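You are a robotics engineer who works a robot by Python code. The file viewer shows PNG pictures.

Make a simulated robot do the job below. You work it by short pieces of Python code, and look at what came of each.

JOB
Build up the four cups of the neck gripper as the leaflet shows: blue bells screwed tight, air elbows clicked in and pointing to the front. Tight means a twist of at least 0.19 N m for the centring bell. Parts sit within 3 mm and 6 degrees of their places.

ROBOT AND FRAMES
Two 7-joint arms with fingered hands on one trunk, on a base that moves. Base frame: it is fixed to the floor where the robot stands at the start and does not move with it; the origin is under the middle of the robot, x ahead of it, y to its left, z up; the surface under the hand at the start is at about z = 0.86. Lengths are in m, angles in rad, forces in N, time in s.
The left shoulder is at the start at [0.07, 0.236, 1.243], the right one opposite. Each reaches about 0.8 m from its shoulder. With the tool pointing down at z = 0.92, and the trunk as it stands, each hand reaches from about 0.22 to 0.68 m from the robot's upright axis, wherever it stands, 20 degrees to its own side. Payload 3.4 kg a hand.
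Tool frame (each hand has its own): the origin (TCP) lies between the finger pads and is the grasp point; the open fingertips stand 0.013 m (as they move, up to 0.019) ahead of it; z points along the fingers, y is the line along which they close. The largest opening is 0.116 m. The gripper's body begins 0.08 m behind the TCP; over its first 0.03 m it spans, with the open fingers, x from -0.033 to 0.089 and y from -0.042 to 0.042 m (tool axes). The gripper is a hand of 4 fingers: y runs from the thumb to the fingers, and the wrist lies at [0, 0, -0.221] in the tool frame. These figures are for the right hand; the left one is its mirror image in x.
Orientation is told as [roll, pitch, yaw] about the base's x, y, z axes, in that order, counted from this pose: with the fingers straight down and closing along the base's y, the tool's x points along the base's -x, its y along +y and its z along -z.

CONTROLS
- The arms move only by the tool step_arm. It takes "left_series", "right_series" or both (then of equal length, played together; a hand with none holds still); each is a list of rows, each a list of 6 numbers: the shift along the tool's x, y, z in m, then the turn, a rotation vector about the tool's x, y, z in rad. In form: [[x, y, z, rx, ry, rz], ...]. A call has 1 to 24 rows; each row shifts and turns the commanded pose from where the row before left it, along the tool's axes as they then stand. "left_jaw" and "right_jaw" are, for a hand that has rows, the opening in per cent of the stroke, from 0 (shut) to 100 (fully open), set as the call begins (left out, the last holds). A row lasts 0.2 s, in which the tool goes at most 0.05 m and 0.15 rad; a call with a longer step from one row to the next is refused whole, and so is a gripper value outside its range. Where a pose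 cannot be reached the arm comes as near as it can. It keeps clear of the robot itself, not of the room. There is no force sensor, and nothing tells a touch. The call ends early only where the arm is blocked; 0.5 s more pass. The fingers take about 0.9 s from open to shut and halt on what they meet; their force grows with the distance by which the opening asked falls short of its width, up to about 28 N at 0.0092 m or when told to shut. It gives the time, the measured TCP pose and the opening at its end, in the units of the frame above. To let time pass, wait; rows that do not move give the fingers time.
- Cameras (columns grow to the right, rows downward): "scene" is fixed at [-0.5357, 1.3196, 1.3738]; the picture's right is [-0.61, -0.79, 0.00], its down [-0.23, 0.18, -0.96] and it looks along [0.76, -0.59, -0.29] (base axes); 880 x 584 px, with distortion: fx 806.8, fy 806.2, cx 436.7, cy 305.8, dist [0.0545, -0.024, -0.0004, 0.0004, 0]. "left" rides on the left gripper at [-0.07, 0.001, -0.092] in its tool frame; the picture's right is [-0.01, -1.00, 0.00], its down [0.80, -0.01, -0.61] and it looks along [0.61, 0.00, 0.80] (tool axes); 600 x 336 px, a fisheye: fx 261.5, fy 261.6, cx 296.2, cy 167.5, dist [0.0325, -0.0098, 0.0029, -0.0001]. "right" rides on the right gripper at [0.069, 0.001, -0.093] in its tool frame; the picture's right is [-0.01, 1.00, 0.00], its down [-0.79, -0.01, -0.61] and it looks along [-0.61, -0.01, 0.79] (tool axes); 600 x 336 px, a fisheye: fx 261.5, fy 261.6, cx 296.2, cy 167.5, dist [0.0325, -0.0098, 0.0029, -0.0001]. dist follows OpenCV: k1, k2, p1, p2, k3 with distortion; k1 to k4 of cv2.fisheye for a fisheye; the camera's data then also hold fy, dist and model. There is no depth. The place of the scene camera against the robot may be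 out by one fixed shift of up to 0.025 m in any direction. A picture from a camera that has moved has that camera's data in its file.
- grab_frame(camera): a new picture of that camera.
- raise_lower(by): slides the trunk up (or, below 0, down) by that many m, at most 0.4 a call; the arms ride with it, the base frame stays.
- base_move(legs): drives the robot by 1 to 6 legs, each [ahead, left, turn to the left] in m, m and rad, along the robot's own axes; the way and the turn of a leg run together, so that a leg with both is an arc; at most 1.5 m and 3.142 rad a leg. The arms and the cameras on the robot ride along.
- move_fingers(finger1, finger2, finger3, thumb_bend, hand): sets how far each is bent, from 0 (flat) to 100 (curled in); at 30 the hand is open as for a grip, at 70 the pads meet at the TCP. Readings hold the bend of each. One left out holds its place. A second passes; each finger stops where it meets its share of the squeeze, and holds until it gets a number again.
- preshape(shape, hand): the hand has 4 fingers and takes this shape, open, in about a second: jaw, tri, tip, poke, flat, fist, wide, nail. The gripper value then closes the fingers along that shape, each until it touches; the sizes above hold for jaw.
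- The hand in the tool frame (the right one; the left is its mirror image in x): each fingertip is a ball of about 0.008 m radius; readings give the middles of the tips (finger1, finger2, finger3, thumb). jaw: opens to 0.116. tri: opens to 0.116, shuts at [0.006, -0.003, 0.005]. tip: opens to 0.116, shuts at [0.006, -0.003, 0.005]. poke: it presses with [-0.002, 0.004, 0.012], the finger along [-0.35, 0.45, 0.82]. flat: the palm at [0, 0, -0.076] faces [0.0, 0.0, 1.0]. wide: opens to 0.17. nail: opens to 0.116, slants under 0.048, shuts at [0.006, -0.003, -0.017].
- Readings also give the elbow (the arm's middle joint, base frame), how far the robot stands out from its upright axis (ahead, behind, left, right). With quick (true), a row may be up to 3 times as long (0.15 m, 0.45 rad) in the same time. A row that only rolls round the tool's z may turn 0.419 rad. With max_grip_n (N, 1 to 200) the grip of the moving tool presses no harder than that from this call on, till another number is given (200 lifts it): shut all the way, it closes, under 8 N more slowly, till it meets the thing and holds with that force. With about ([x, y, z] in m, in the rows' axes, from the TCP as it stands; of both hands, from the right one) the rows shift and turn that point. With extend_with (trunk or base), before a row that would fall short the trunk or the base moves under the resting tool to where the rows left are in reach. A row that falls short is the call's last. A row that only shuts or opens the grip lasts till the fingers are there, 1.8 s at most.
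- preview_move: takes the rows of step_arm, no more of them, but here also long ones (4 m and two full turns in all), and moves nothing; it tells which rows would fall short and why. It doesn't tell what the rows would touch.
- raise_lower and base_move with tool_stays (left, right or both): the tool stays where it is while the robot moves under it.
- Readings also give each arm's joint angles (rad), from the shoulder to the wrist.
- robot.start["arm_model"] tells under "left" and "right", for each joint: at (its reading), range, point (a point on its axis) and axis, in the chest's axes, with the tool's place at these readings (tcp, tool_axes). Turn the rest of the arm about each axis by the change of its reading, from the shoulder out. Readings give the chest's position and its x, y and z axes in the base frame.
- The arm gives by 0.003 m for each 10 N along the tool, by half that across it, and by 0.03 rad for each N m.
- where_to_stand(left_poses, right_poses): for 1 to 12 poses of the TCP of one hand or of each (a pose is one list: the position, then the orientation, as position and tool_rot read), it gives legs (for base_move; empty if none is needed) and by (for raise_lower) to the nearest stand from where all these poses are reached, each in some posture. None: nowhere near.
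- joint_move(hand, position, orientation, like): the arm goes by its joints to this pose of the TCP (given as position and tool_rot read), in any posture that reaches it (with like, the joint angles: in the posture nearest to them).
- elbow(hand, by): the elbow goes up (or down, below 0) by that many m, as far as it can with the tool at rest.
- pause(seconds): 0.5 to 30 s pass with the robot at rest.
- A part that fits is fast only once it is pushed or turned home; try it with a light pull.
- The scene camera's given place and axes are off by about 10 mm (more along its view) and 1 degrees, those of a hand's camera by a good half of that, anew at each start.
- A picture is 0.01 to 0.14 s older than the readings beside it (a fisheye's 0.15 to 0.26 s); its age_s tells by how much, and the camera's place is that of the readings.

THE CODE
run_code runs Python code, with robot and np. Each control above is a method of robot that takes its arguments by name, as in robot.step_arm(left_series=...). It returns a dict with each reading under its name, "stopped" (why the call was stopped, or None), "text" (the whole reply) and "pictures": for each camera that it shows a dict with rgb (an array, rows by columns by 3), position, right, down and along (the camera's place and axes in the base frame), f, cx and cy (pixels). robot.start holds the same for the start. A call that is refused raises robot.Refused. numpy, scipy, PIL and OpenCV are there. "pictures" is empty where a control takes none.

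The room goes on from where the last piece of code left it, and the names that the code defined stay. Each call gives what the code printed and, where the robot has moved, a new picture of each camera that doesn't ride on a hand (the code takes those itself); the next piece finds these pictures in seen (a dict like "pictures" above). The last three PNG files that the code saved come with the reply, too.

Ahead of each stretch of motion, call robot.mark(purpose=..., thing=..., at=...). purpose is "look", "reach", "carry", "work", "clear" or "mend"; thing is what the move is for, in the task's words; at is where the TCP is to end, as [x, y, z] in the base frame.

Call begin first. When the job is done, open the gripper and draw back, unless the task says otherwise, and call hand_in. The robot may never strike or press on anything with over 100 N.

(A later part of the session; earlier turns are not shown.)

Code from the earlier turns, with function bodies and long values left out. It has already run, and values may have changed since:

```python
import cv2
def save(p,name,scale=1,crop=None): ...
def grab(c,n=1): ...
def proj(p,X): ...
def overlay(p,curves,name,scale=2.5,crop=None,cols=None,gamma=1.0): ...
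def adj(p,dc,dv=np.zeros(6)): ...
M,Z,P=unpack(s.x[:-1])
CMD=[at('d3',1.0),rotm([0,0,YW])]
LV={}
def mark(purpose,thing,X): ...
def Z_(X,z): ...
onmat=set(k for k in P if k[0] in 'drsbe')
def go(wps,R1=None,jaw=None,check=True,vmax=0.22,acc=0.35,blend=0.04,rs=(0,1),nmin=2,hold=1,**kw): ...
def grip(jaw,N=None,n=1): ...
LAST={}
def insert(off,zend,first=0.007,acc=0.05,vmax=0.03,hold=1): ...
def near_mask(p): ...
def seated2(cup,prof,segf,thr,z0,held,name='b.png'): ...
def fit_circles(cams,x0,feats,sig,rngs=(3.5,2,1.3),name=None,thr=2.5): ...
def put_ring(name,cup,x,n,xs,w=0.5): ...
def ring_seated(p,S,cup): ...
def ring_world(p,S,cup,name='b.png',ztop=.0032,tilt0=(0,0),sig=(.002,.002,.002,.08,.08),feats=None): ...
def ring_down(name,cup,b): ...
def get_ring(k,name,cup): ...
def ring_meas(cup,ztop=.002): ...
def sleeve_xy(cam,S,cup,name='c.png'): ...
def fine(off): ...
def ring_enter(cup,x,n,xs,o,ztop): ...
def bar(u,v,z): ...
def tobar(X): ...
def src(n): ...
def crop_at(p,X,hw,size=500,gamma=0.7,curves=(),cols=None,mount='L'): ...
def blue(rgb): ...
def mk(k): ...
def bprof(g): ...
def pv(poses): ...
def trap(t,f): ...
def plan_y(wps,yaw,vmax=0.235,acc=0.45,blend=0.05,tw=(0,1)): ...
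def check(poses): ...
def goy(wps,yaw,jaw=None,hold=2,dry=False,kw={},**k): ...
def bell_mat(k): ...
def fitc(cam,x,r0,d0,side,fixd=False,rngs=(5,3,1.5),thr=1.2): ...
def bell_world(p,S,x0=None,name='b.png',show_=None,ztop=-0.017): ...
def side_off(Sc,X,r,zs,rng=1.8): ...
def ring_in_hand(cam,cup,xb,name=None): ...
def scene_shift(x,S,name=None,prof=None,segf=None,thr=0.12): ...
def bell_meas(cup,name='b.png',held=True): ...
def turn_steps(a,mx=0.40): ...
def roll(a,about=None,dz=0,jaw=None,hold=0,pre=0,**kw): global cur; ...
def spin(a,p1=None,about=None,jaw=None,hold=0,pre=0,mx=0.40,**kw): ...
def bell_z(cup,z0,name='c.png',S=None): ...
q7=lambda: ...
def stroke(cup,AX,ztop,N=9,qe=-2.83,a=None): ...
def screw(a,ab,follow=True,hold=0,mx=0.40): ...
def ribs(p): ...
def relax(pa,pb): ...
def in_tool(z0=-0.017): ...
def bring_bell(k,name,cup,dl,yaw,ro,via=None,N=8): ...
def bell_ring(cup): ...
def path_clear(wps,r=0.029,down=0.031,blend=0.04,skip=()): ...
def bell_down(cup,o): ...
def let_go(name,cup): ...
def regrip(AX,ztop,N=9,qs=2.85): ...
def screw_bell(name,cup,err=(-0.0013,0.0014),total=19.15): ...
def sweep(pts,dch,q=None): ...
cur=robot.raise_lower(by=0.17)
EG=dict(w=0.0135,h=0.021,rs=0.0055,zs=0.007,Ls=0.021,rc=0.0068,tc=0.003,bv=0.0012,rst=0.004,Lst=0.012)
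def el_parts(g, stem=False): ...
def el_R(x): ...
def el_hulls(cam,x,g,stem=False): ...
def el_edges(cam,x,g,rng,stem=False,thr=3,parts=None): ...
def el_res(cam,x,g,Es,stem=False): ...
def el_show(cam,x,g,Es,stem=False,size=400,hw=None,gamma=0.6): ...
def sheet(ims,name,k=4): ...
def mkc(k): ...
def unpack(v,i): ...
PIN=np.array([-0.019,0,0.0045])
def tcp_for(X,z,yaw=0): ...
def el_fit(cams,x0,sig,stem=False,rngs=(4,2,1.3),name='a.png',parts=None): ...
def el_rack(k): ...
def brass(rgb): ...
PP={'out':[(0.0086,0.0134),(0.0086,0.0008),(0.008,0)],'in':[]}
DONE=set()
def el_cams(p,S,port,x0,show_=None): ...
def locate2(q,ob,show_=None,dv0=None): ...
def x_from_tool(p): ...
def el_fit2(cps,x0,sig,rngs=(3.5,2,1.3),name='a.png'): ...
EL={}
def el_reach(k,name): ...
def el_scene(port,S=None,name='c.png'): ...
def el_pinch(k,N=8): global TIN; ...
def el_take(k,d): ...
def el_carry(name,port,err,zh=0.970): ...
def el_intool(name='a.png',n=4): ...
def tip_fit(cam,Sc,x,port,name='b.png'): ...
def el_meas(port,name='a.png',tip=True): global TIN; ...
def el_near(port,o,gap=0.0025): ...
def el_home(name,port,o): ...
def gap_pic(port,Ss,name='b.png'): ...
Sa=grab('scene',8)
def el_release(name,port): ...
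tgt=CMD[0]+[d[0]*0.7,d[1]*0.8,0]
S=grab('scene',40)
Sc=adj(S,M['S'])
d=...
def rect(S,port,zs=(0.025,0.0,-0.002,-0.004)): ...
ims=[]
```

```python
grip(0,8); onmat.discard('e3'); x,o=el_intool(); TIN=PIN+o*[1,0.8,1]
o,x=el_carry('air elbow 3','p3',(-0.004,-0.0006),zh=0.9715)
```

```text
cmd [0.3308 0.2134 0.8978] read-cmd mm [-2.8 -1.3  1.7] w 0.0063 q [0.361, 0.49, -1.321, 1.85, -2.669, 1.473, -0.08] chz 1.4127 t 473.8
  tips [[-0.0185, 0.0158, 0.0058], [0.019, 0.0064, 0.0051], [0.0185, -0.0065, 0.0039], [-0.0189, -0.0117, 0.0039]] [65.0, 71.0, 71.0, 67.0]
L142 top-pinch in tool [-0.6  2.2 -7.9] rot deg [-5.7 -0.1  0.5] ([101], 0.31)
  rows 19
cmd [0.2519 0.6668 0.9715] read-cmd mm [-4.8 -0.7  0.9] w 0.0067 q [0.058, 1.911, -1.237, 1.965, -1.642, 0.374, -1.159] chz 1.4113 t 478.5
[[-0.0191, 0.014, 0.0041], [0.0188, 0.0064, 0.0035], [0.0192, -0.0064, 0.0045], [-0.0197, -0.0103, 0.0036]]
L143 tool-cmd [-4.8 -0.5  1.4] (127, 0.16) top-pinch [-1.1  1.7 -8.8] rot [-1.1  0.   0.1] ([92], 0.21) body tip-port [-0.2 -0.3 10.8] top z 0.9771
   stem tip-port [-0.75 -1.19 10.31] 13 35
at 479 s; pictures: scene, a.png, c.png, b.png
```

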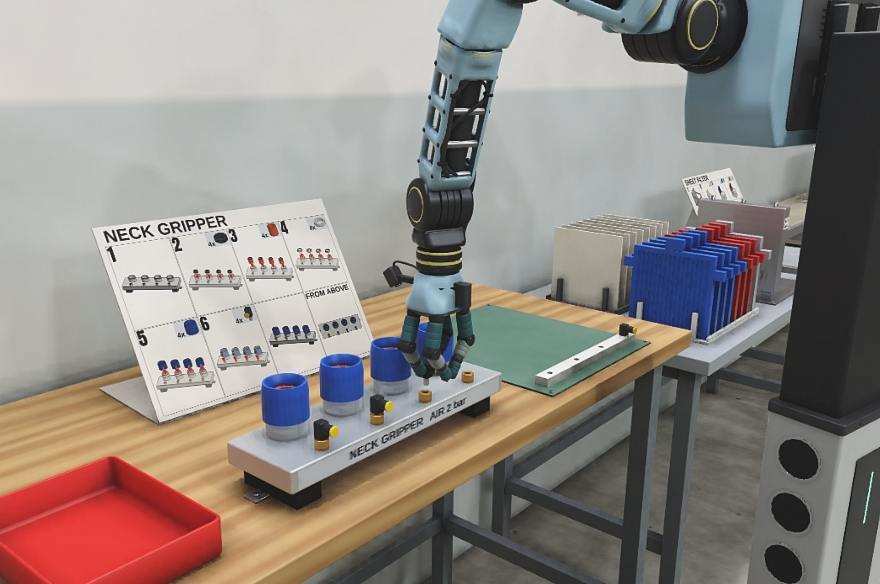

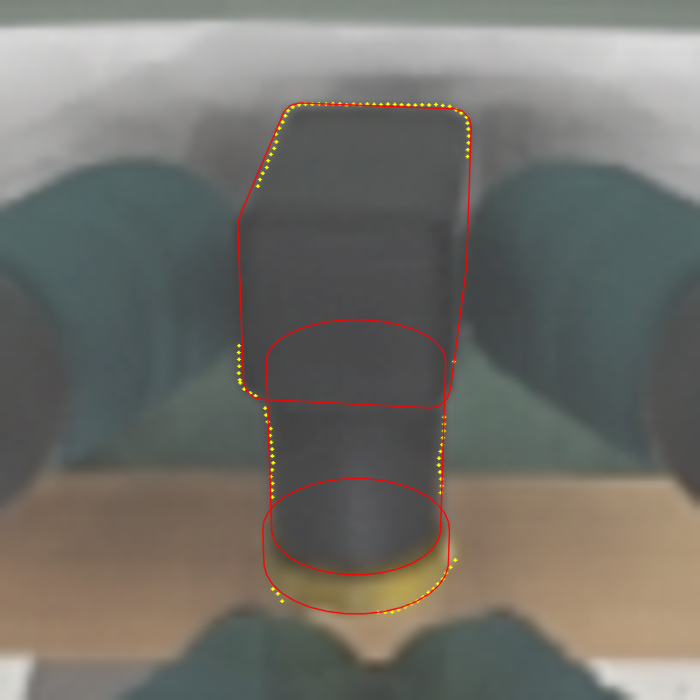

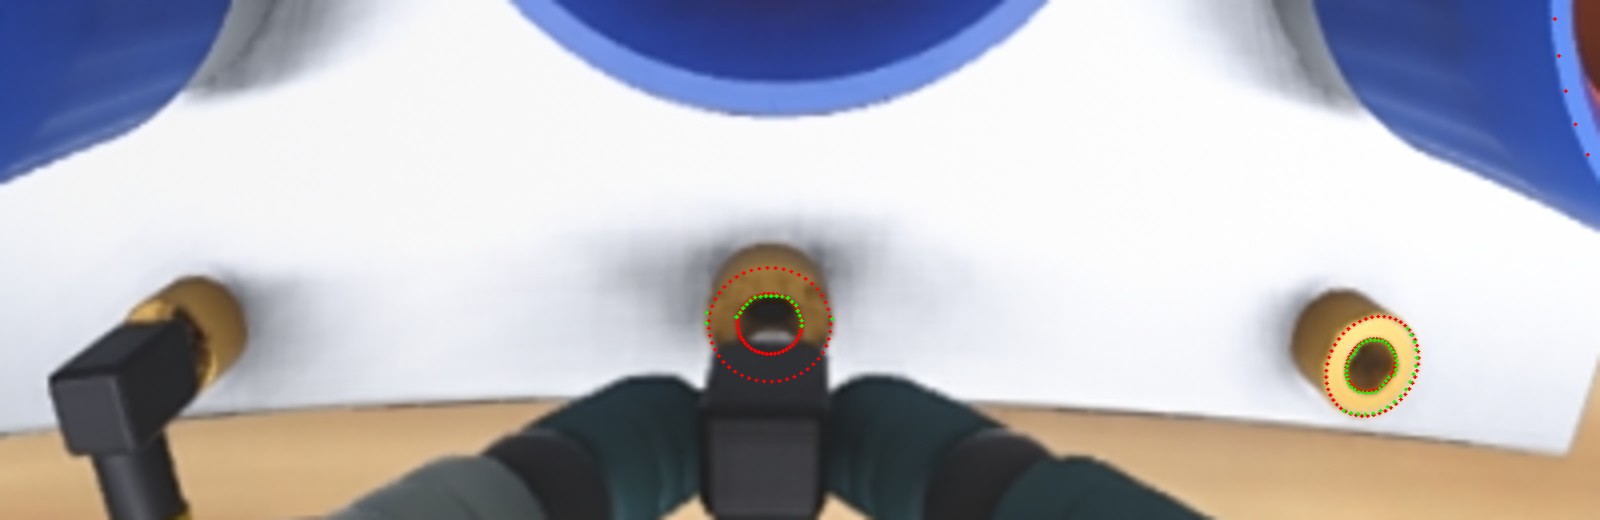

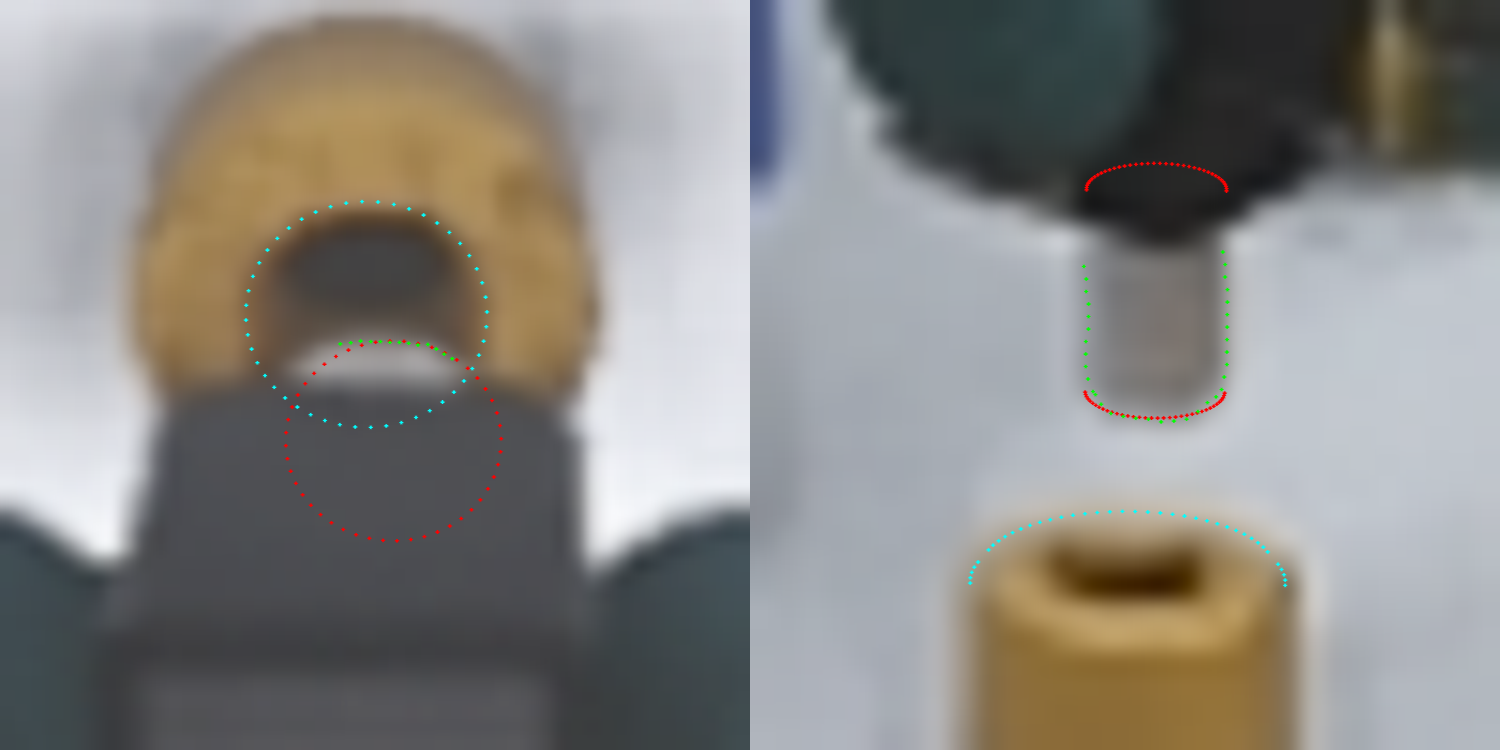

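```python
o,x=el_near('p3',np.array([-0.0007,-0.0009,o[2]]),gap=0.0028)
```

```text
cmd [0.2526 0.6677 0.964 ] read-cmd mm [-3.6  0.5  1. ] w 0.0067 q [0.052, 1.883, -1.236, 1.941, -1.66, 0.375, -1.15] chz 1.4113 t 479.9
L144 tool-cmd [-4.8 -1.1  1.4] (70, 0.11) top-pinch [-0.8  1.9 -8.5] rot [0.1 0.  1. ] ([84], 0.19) body tip-port [0.1 0.7 2.9] top z 0.9692
   stem tip-port [-0.13 -0.39  2.67] 18 16
at 480 s; pictures: scene, c.png, a.png, b.png
```

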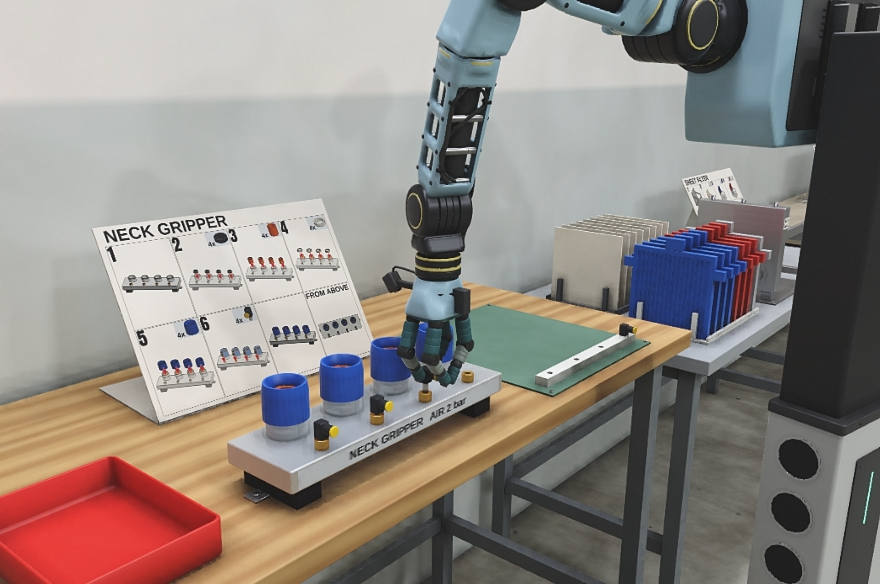

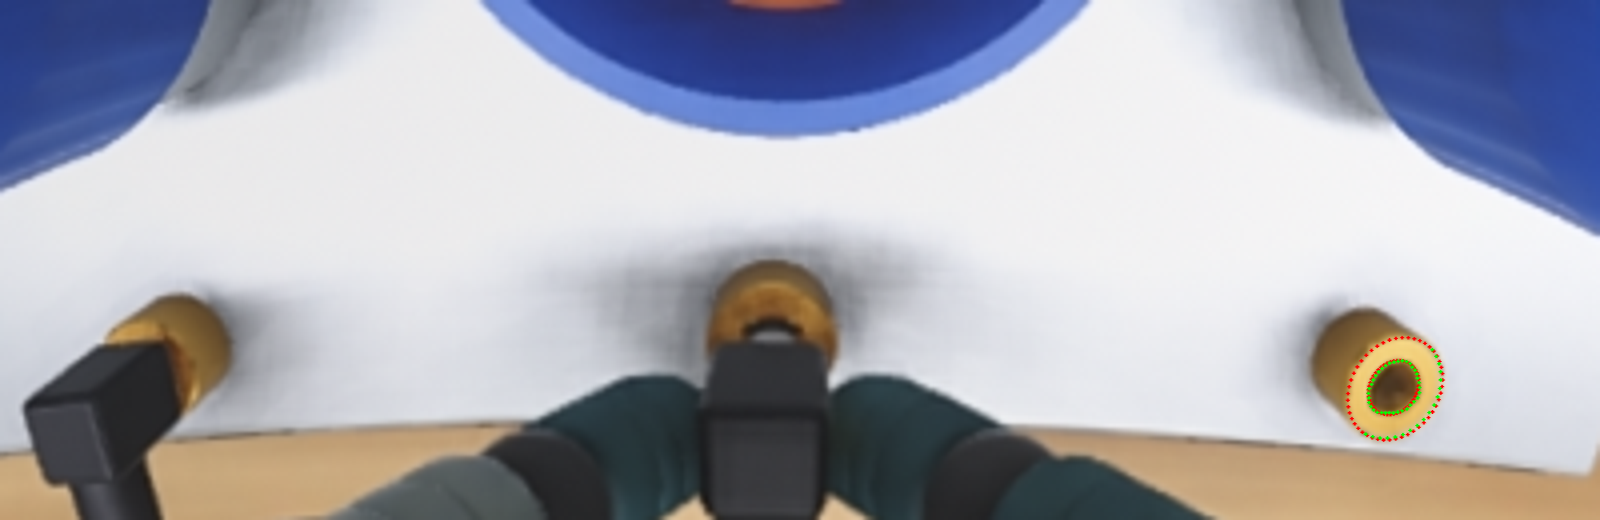

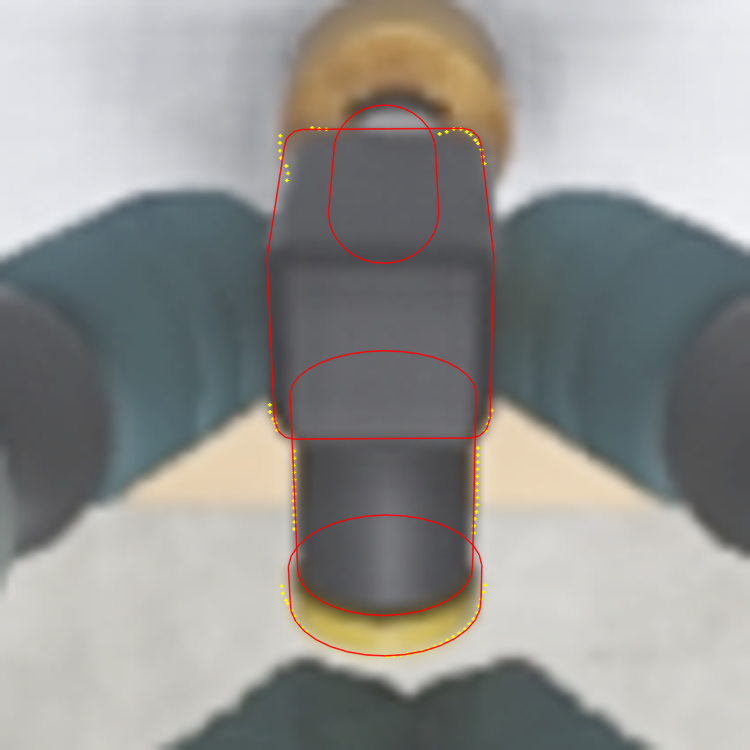

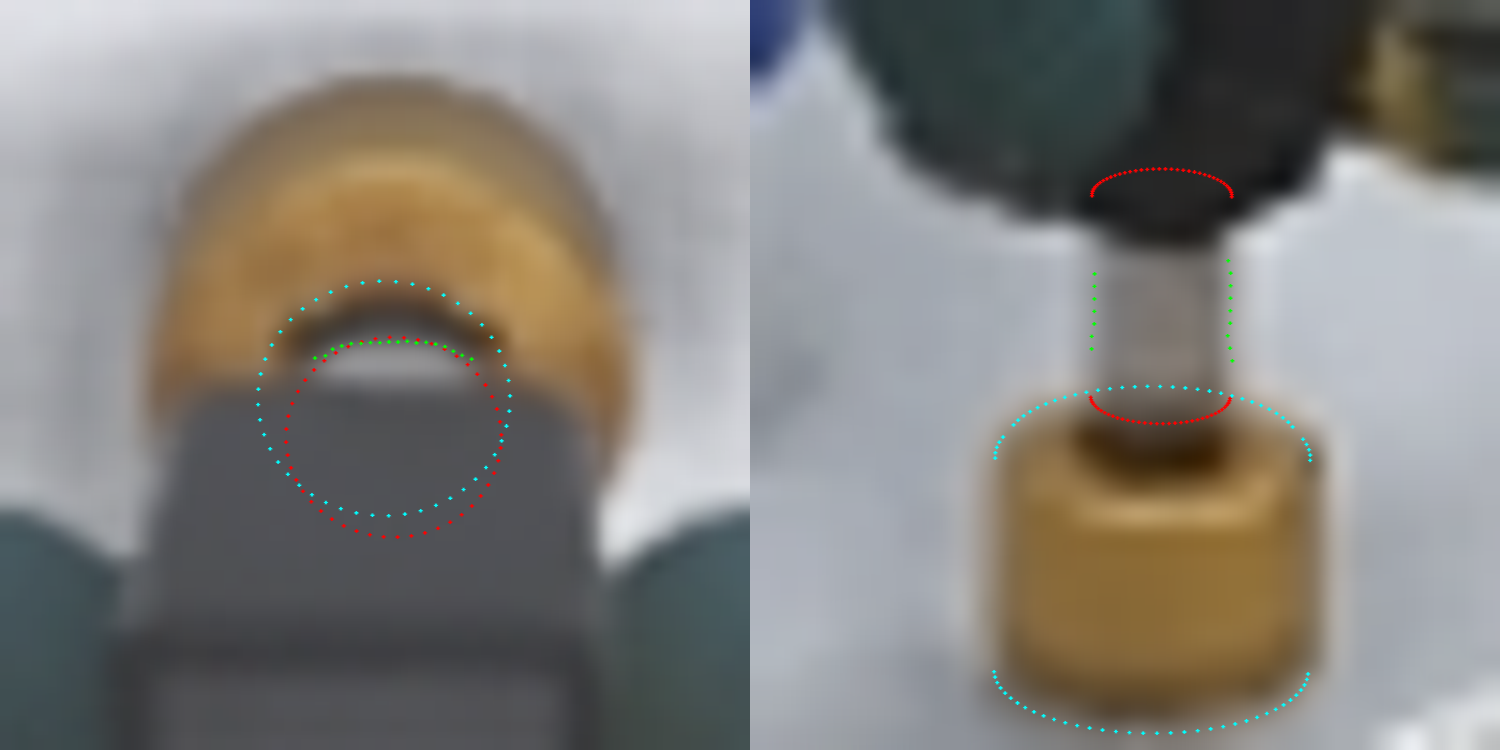

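```python
def el_press(name,port,o):
    global ZN
    z0=CMD[0][2]; ZN=z0-o[2]-0.0114
    insert(o*0.9,z0-o[2]-0.005,first=0.001,vmax=0.014,hold=0)
    o,x=el_meas(port,tip=False); assert o[2]<-0.002 and LAST['err'][2]<0.003
    mark('work',name,Z_(CMD[0],ZN))
    go([Z_(CMD[0],ZN-0.007)],acc=0.05,vmax=0.018,hold=1,jaw=0,max_grip_n=22); print(cur['left_fingertips'])
    o,x=el_meas(port,tip=False); S=grab('scene',12); sheet([rect(S,'p1'),rect(S,'p2'),rect(S,port)],'b.png',3); return S
Sa=el_press('air elbow 3','p3',np.array([-0.0001,-0.0001,0.0026]))
```

```text
cmd [0.2527 0.6678 0.9564] read-cmd mm [-4.1 -1.5  2.1] w 0.0067 q [0.047, 1.857, -1.236, 1.922, -1.681, 0.374, -1.136] chz 1.4113 t 481.2
L145 tool-cmd [-4.6 -2.1  1.9] (54, 0.28) top-pinch [-0.7  1.7 -8.3] rot [-0.6 -0.   0.3] ([83], 0.2) body tip-port [ 0.4 -0.7 -4.2] top z 0.9621
cmd [0.2527 0.6678 0.943 ] read-cmd mm [-3.  -1.2  6.7] w 0.0078 q [0.04, 1.822, -1.234, 1.894, -1.723, 0.367, -1.107] chz 1.4129 t 482.7
[[-0.0191, 0.014, 0.0041], [0.0189, 0.0052, 0.0029], [0.0185, -0.0055, 0.0029], [-0.0189, -0.0087, 0.0032]]
L146 tool-cmd [-4.3 -2.1  5.8] (54, 0.28) top-pinch [ -0.9   2.5 -10.3] rot [-2.2  0.  -0.1] ([65], 0.14) body tip-port [  0.9  -1.  -11.6] top z 0.9547
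at 483 s; pictures: scene, c.png, a.png, b.png
```

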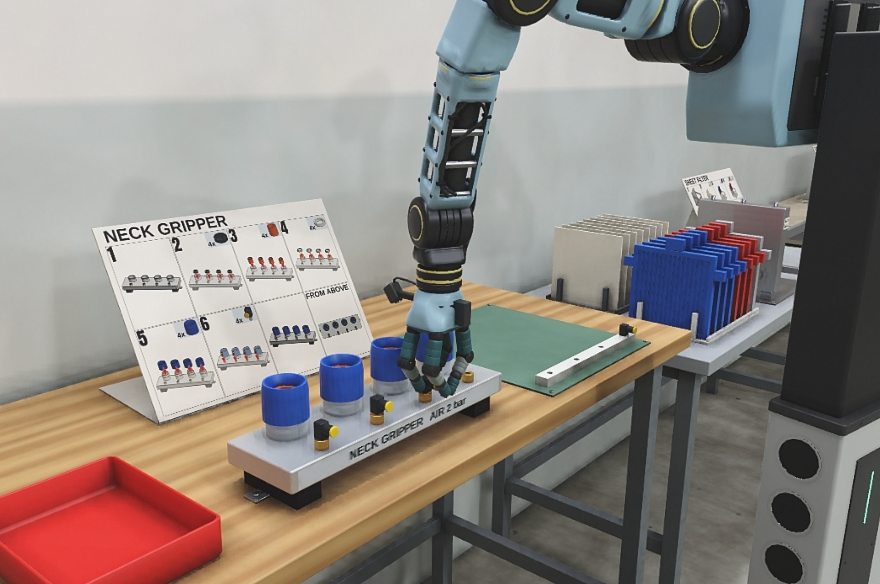

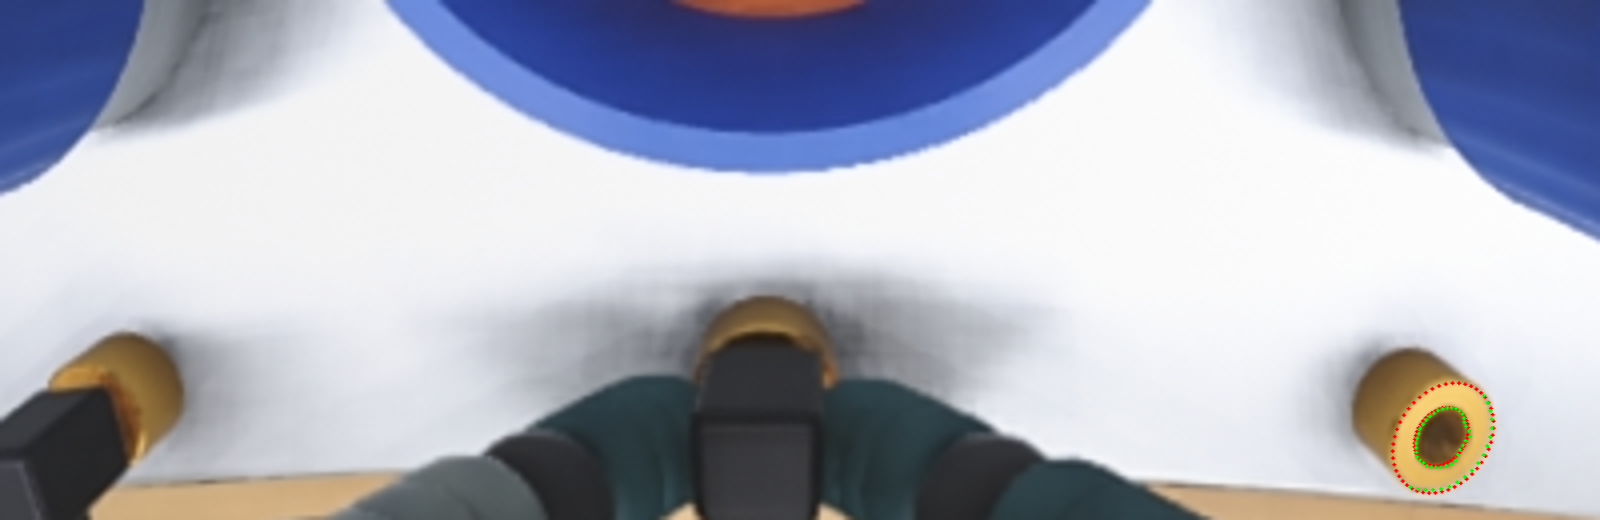

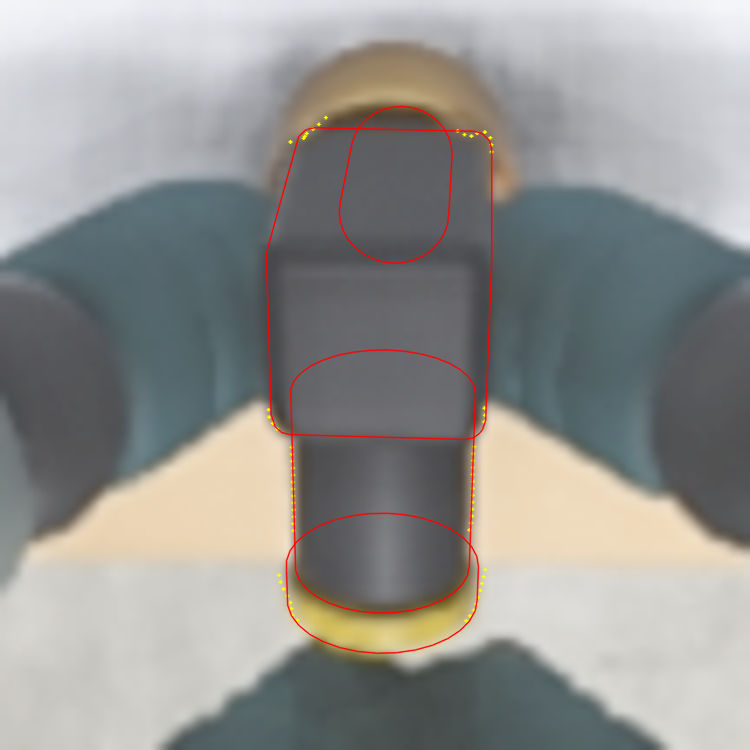

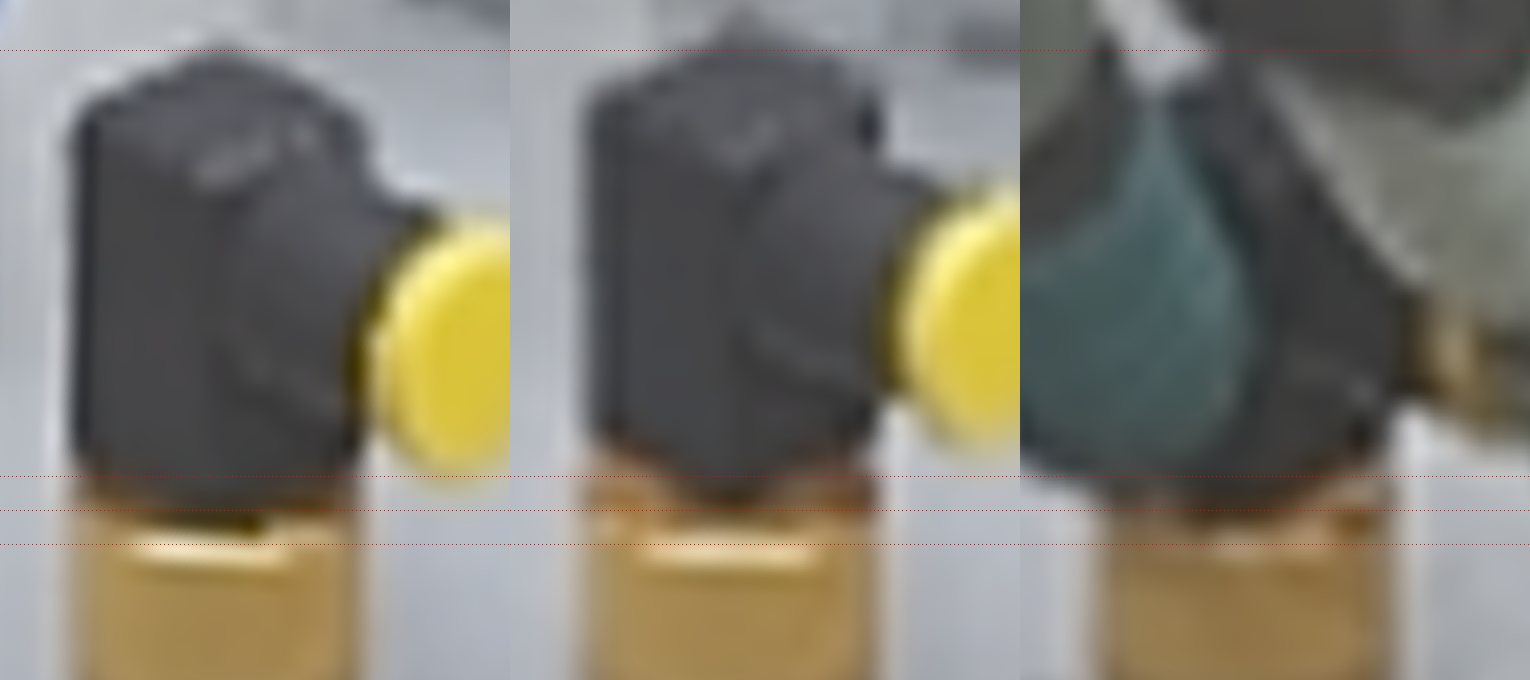

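```python
def el_pull(port,Sa,z):
    go([Z_(CMD[0],z)],acc=0.06,vmax=0.022,hold=1); print(cur['left_fingertips'])
    o,x=el_meas(port,tip=False); S=grab('scene',12); sheet([rect(Sa,port),rect(S,port)],'b.png',2); return S
Sb=el_pull('p3',Sa,0.9545)
```

```text
cmd [0.2527 0.6678 0.9545] read-cmd mm [-5.   0.1  1.8] w 0.0074 q [0.045, 1.85, -1.232, 1.911, -1.677, 0.375, -1.143] chz 1.4105 t 484.4
[[-0.0191, 0.014, 0.0041], [0.0189, 0.0052, 0.0029], [0.0185, -0.0055, 0.0029], [-0.0186, -0.0103, 0.003]]
L147 tool-cmd [-4.5 -0.8  1.3] (54, 0.28) top-pinch [-0.9  2.2 -9. ] rot [-0.6 -0.   0.9] ([81], 0.16) body tip-port [ 0.6  1.  -6. ] top z 0.9603
at 484 s; pictures: scene, c.png, a.png, b.png
```

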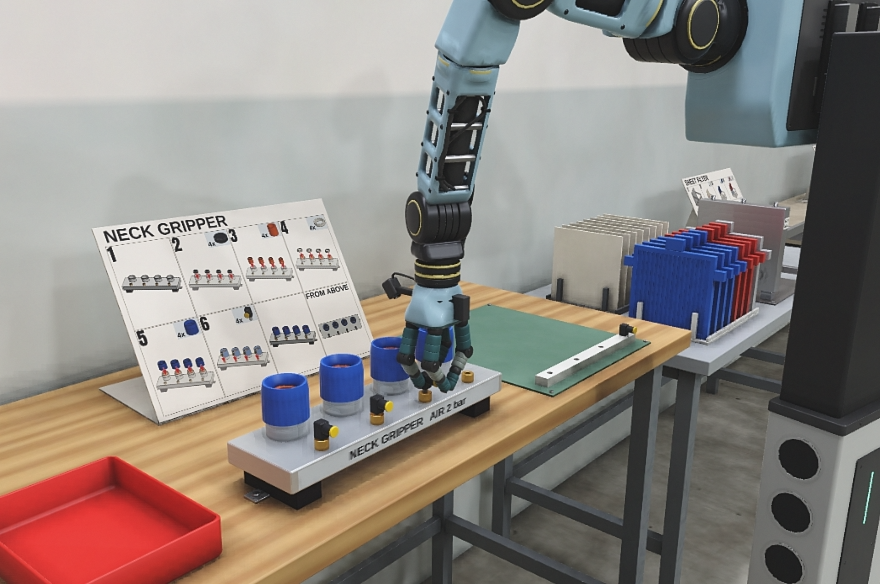

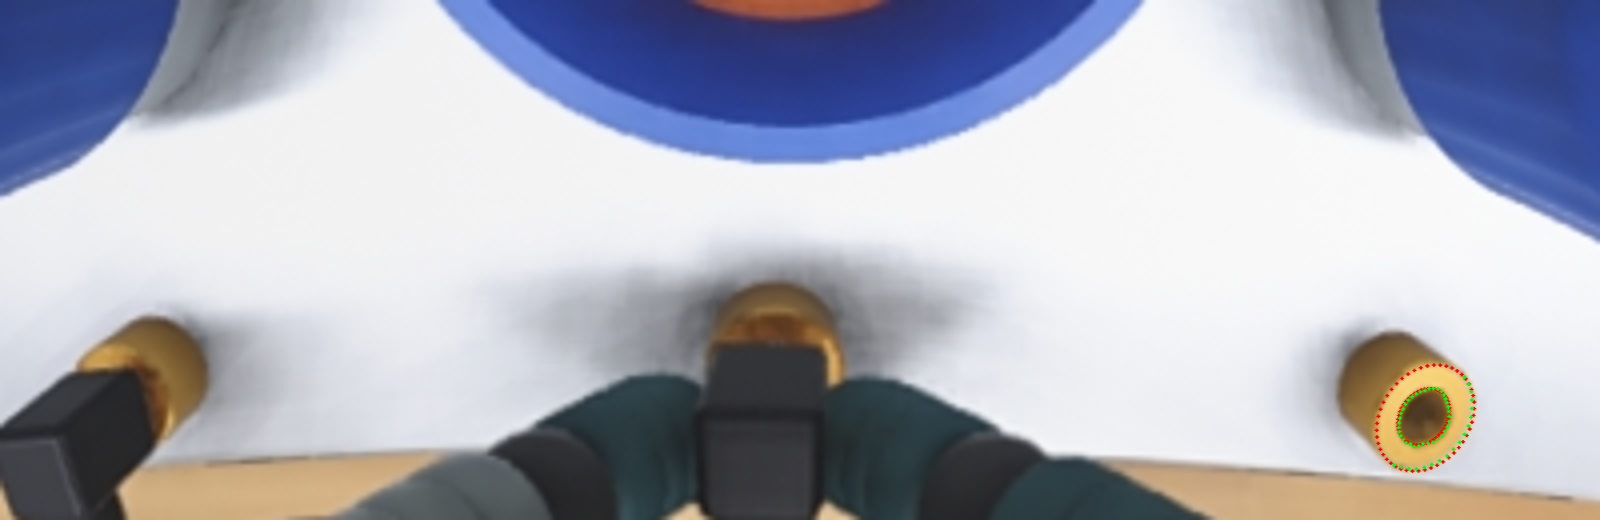

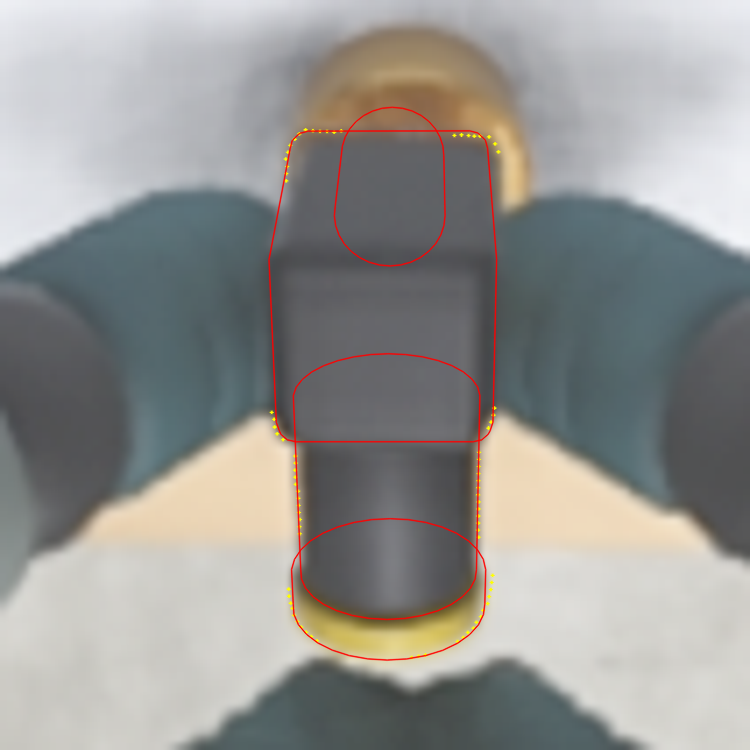

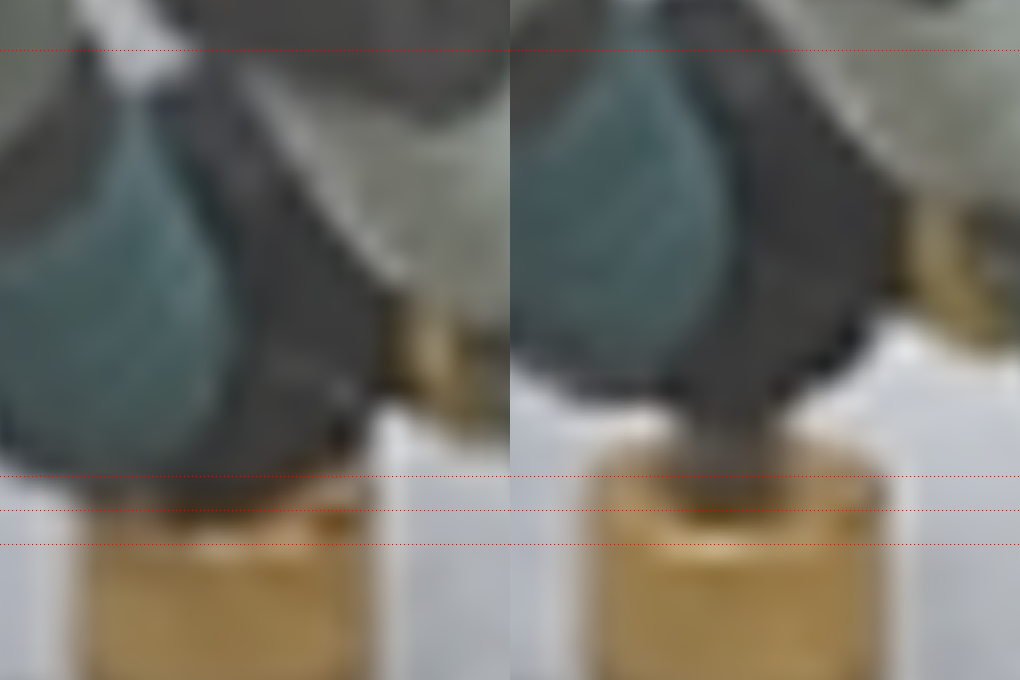

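```python
p=grab('left',4); S=grab('scene',10)
save(p['rgb'] if isinstance(p,dict) else p,'a.png') if False else None
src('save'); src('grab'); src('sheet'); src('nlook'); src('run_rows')
print(EG); print(cur.keys())
```

```text
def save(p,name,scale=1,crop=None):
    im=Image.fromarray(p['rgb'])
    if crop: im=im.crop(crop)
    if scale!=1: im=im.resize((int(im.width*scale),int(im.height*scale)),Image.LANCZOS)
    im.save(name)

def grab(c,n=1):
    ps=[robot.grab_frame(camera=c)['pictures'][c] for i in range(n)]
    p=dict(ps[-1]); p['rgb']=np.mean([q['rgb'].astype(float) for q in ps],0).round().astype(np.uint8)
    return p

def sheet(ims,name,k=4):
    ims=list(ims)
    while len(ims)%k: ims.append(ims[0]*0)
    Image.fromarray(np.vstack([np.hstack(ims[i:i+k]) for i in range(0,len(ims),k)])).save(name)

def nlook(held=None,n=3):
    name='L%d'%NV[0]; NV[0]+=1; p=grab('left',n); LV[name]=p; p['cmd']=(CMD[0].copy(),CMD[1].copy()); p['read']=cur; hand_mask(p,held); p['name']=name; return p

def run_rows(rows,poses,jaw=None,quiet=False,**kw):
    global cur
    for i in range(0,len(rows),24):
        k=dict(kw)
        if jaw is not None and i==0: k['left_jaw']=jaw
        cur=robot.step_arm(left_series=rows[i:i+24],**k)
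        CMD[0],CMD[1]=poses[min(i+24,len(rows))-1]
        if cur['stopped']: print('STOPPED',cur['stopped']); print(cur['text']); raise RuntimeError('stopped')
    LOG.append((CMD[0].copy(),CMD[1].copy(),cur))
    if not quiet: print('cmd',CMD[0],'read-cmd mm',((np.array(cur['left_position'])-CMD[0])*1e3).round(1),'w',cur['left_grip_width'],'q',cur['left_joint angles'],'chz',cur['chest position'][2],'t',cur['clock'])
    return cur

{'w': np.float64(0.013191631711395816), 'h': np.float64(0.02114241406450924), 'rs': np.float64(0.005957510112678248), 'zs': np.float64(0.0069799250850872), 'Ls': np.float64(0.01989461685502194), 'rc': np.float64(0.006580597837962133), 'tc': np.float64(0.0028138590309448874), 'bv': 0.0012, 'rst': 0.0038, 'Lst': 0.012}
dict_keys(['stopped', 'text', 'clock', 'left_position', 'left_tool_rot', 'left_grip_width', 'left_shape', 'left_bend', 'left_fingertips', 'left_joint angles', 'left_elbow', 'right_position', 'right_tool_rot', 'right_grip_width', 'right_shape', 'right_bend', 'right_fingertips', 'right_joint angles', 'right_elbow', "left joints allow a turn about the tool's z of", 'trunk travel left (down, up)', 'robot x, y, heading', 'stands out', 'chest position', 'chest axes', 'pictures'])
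at 484 s; pictures: none, as the robot has not moved
```

```python
save(p,'a.png',3,(150,40,500,336))
Sc=adj(S,M['S']); c=proj(Sc,np.array([P['p3']]))[0]; print(c)
save(S,'b.png',7,(int(c[0])-80,int(c[1])-70,int(c[0])+80,int(c[1])+40))
sheet([rect(S,'p1'),rect(S,'p2'),rect(S,'p3')],'c.png',3)
print(cur['text'])
```

```text
[424.6144 391.2175]
clock: 484.4
left_position: [0.2477, 0.6679, 0.9563]
left_tool_rot: [0.001, 0.003, 0.218]
left_grip_width: 0.0074
left_shape: jaw
left_bend: [66.0, 72.0, 72.0, 67.0]
left_fingertips: [[-0.0191, 0.014, 0.0041], [0.0189, 0.0052, 0.0029], [0.0185, -0.0055, 0.0029], [-0.0186, -0.0103, 0.003]]
left_joint angles: [0.045, 1.85, -1.232, 1.911, -1.677, 0.375, -1.143]
left_elbow: [0.1392, 0.6643, 1.4611]
right_position: [0.3598, -0.1711, 1.2884]
right_tool_rot: [-0.004, 0.006, -0.698]
right_grip_width: 0.1159
right_shape: jaw
right_bend: [30.0, 30.0, 30.0, 30.0]
right_fingertips: [[0.0186, 0.0658, 0.005], [-0.0189, 0.0664, 0.0045], [-0.0195, -0.0653, 0.0051], [0.0193, -0.0663, 0.0047]]
right_joint angles: [1.646, 1.665, -1.251, 2.395, 1.868, -1.843, -0.103]
right_elbow: [0.131, -0.3541, 1.4217]
left joints allow a turn about the tool's z of: [1.745, -4.189]
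trunk travel left (down, up): [-0.919, 0.021]
robot x, y, heading: [0.0598, 0.1568, 0.002]
stands out: [0.367, 0.263, 0.577, 0.577]
chest position: [0.0623, 0.1559, 1.4105]
chest axes: [[1.0, 0.0015, -0.0009], [-0.0015, 1.0, -0.0003], [0.0009, 0.0003, 1.0]]
at 484 s; pictures: a.png, b.png, c.png
```

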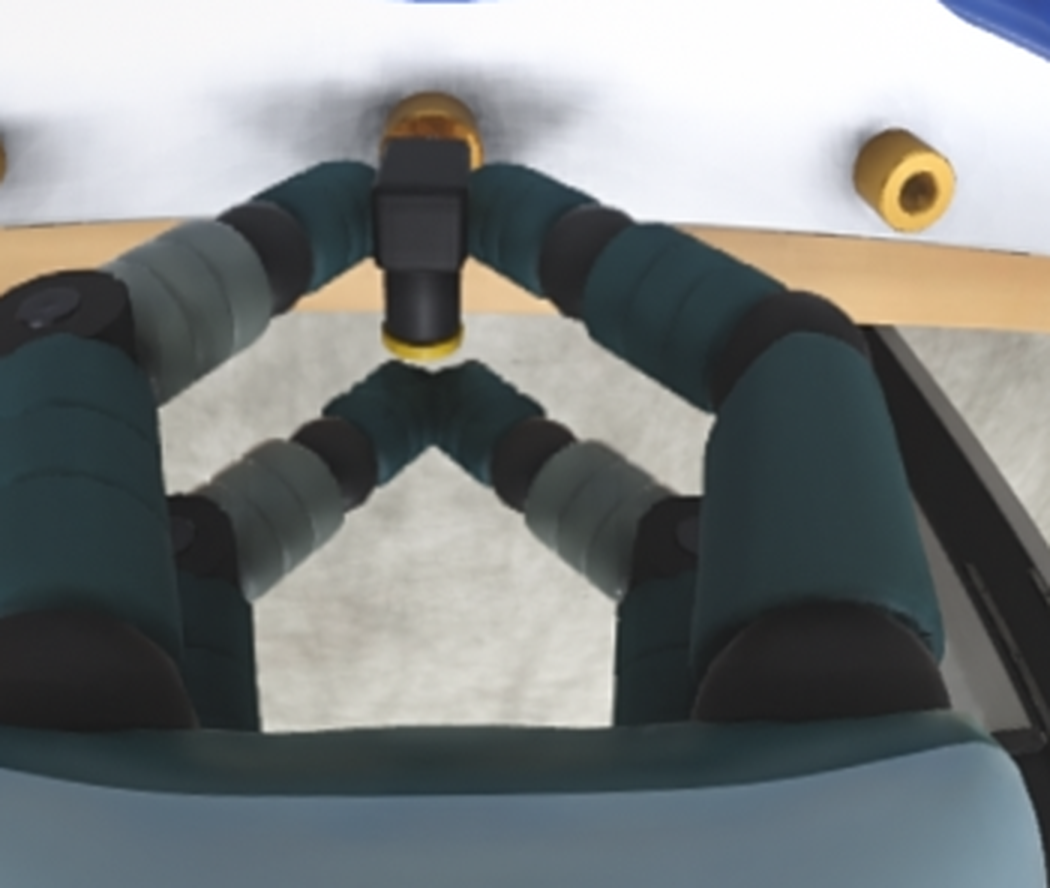

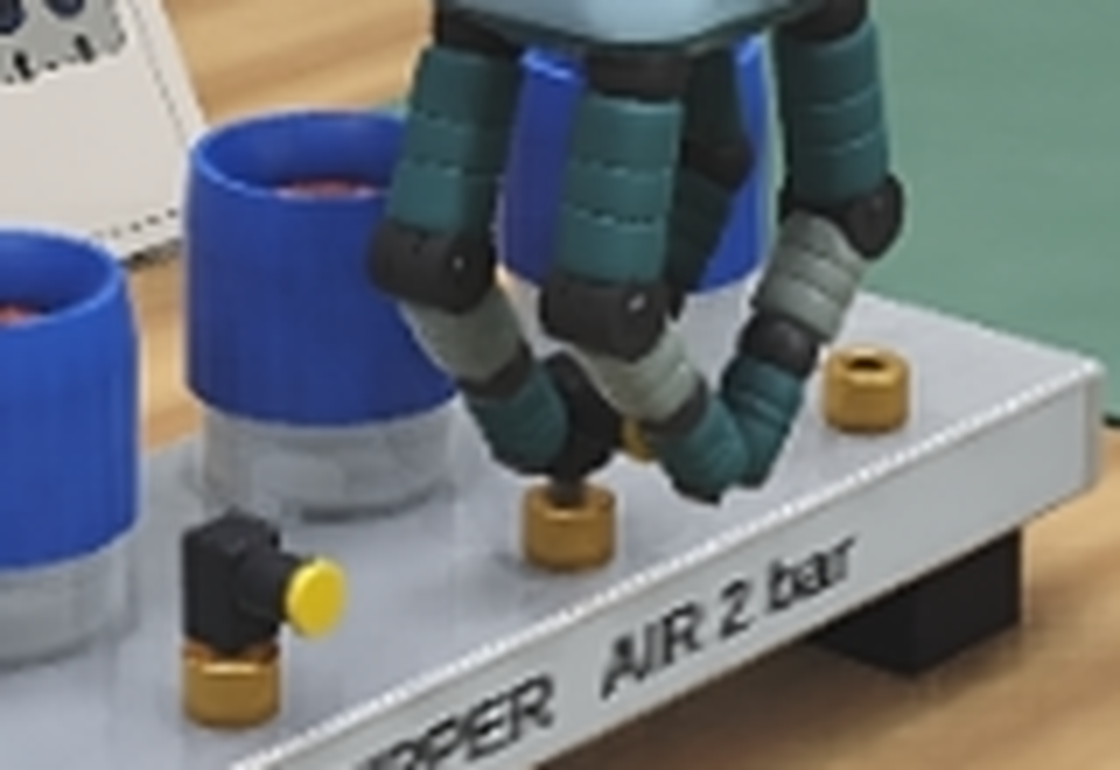

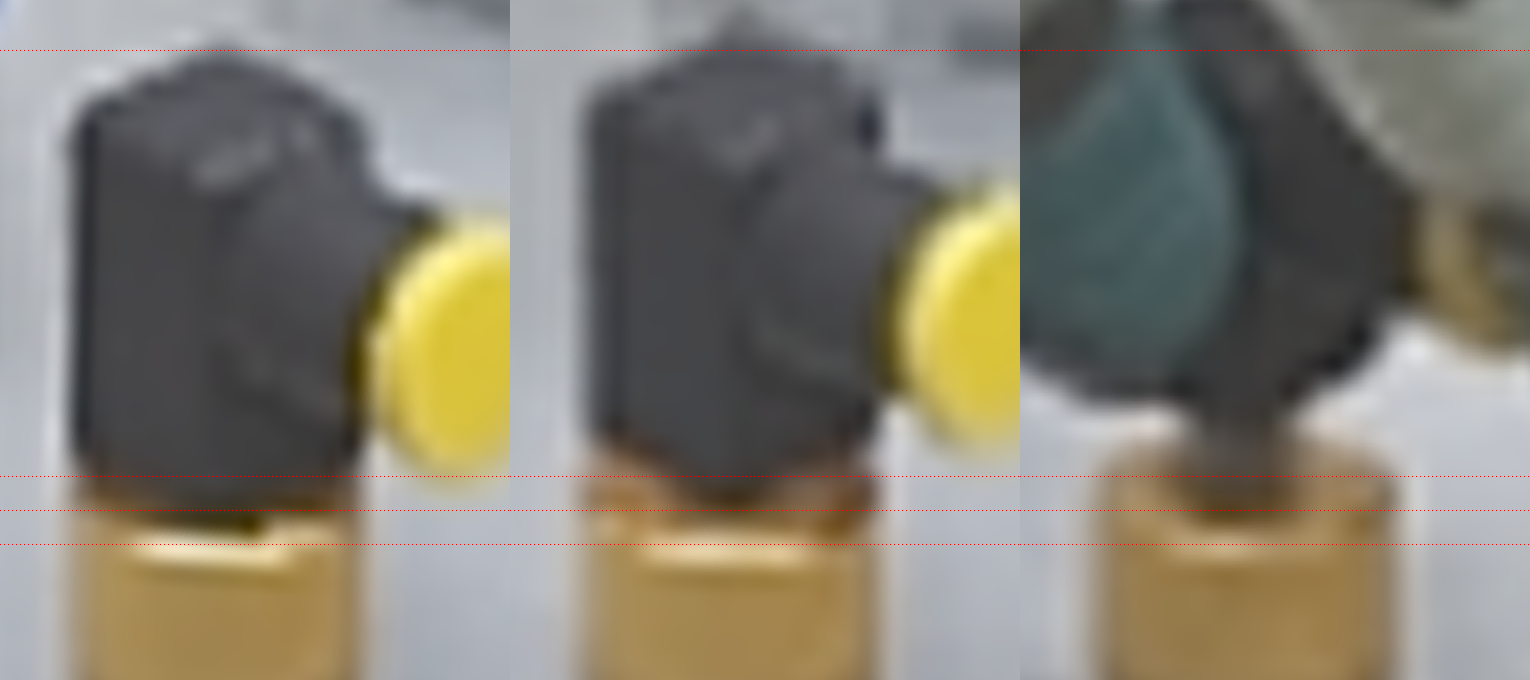

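```python
mark('mend','air elbow 3',CMD[0]+[0,0,0.011])
go([CMD[0]+[0,0,0.011]],acc=0.08,vmax=0.03,hold=2); print(cur['left_fingertips'])
o,x=el_meas('p3'); print(o*1e3)
```

```text
cmd [0.2527 0.6678 0.9655] read-cmd mm [-3.9 -0.1  1.6] w 0.0067 q [0.051, 1.887, -1.232, 1.943, -1.651, 0.375, -1.155] chz 1.4104 t 485.6
[[-0.0191, 0.014, 0.0041], [0.0189, 0.0052, 0.0029], [0.0185, -0.0055, 0.0029], [-0.0186, -0.0103, 0.003]]
L148 tool-cmd [-4.2 -0.7  0.5] (71, 0.2) top-pinch [-0.9  2.1 -8.9] rot [-1.1 -0.   0.3] ([78], 0.19) body tip-port [0.9 0.7 4. ] top z 0.9703
   stem tip-port [ 0.66 -0.41  3.42] 16 19
[ 0.6587 -0.4146  3.4181]
at 486 s; pictures: scene, c.png, a.png, b.png
```

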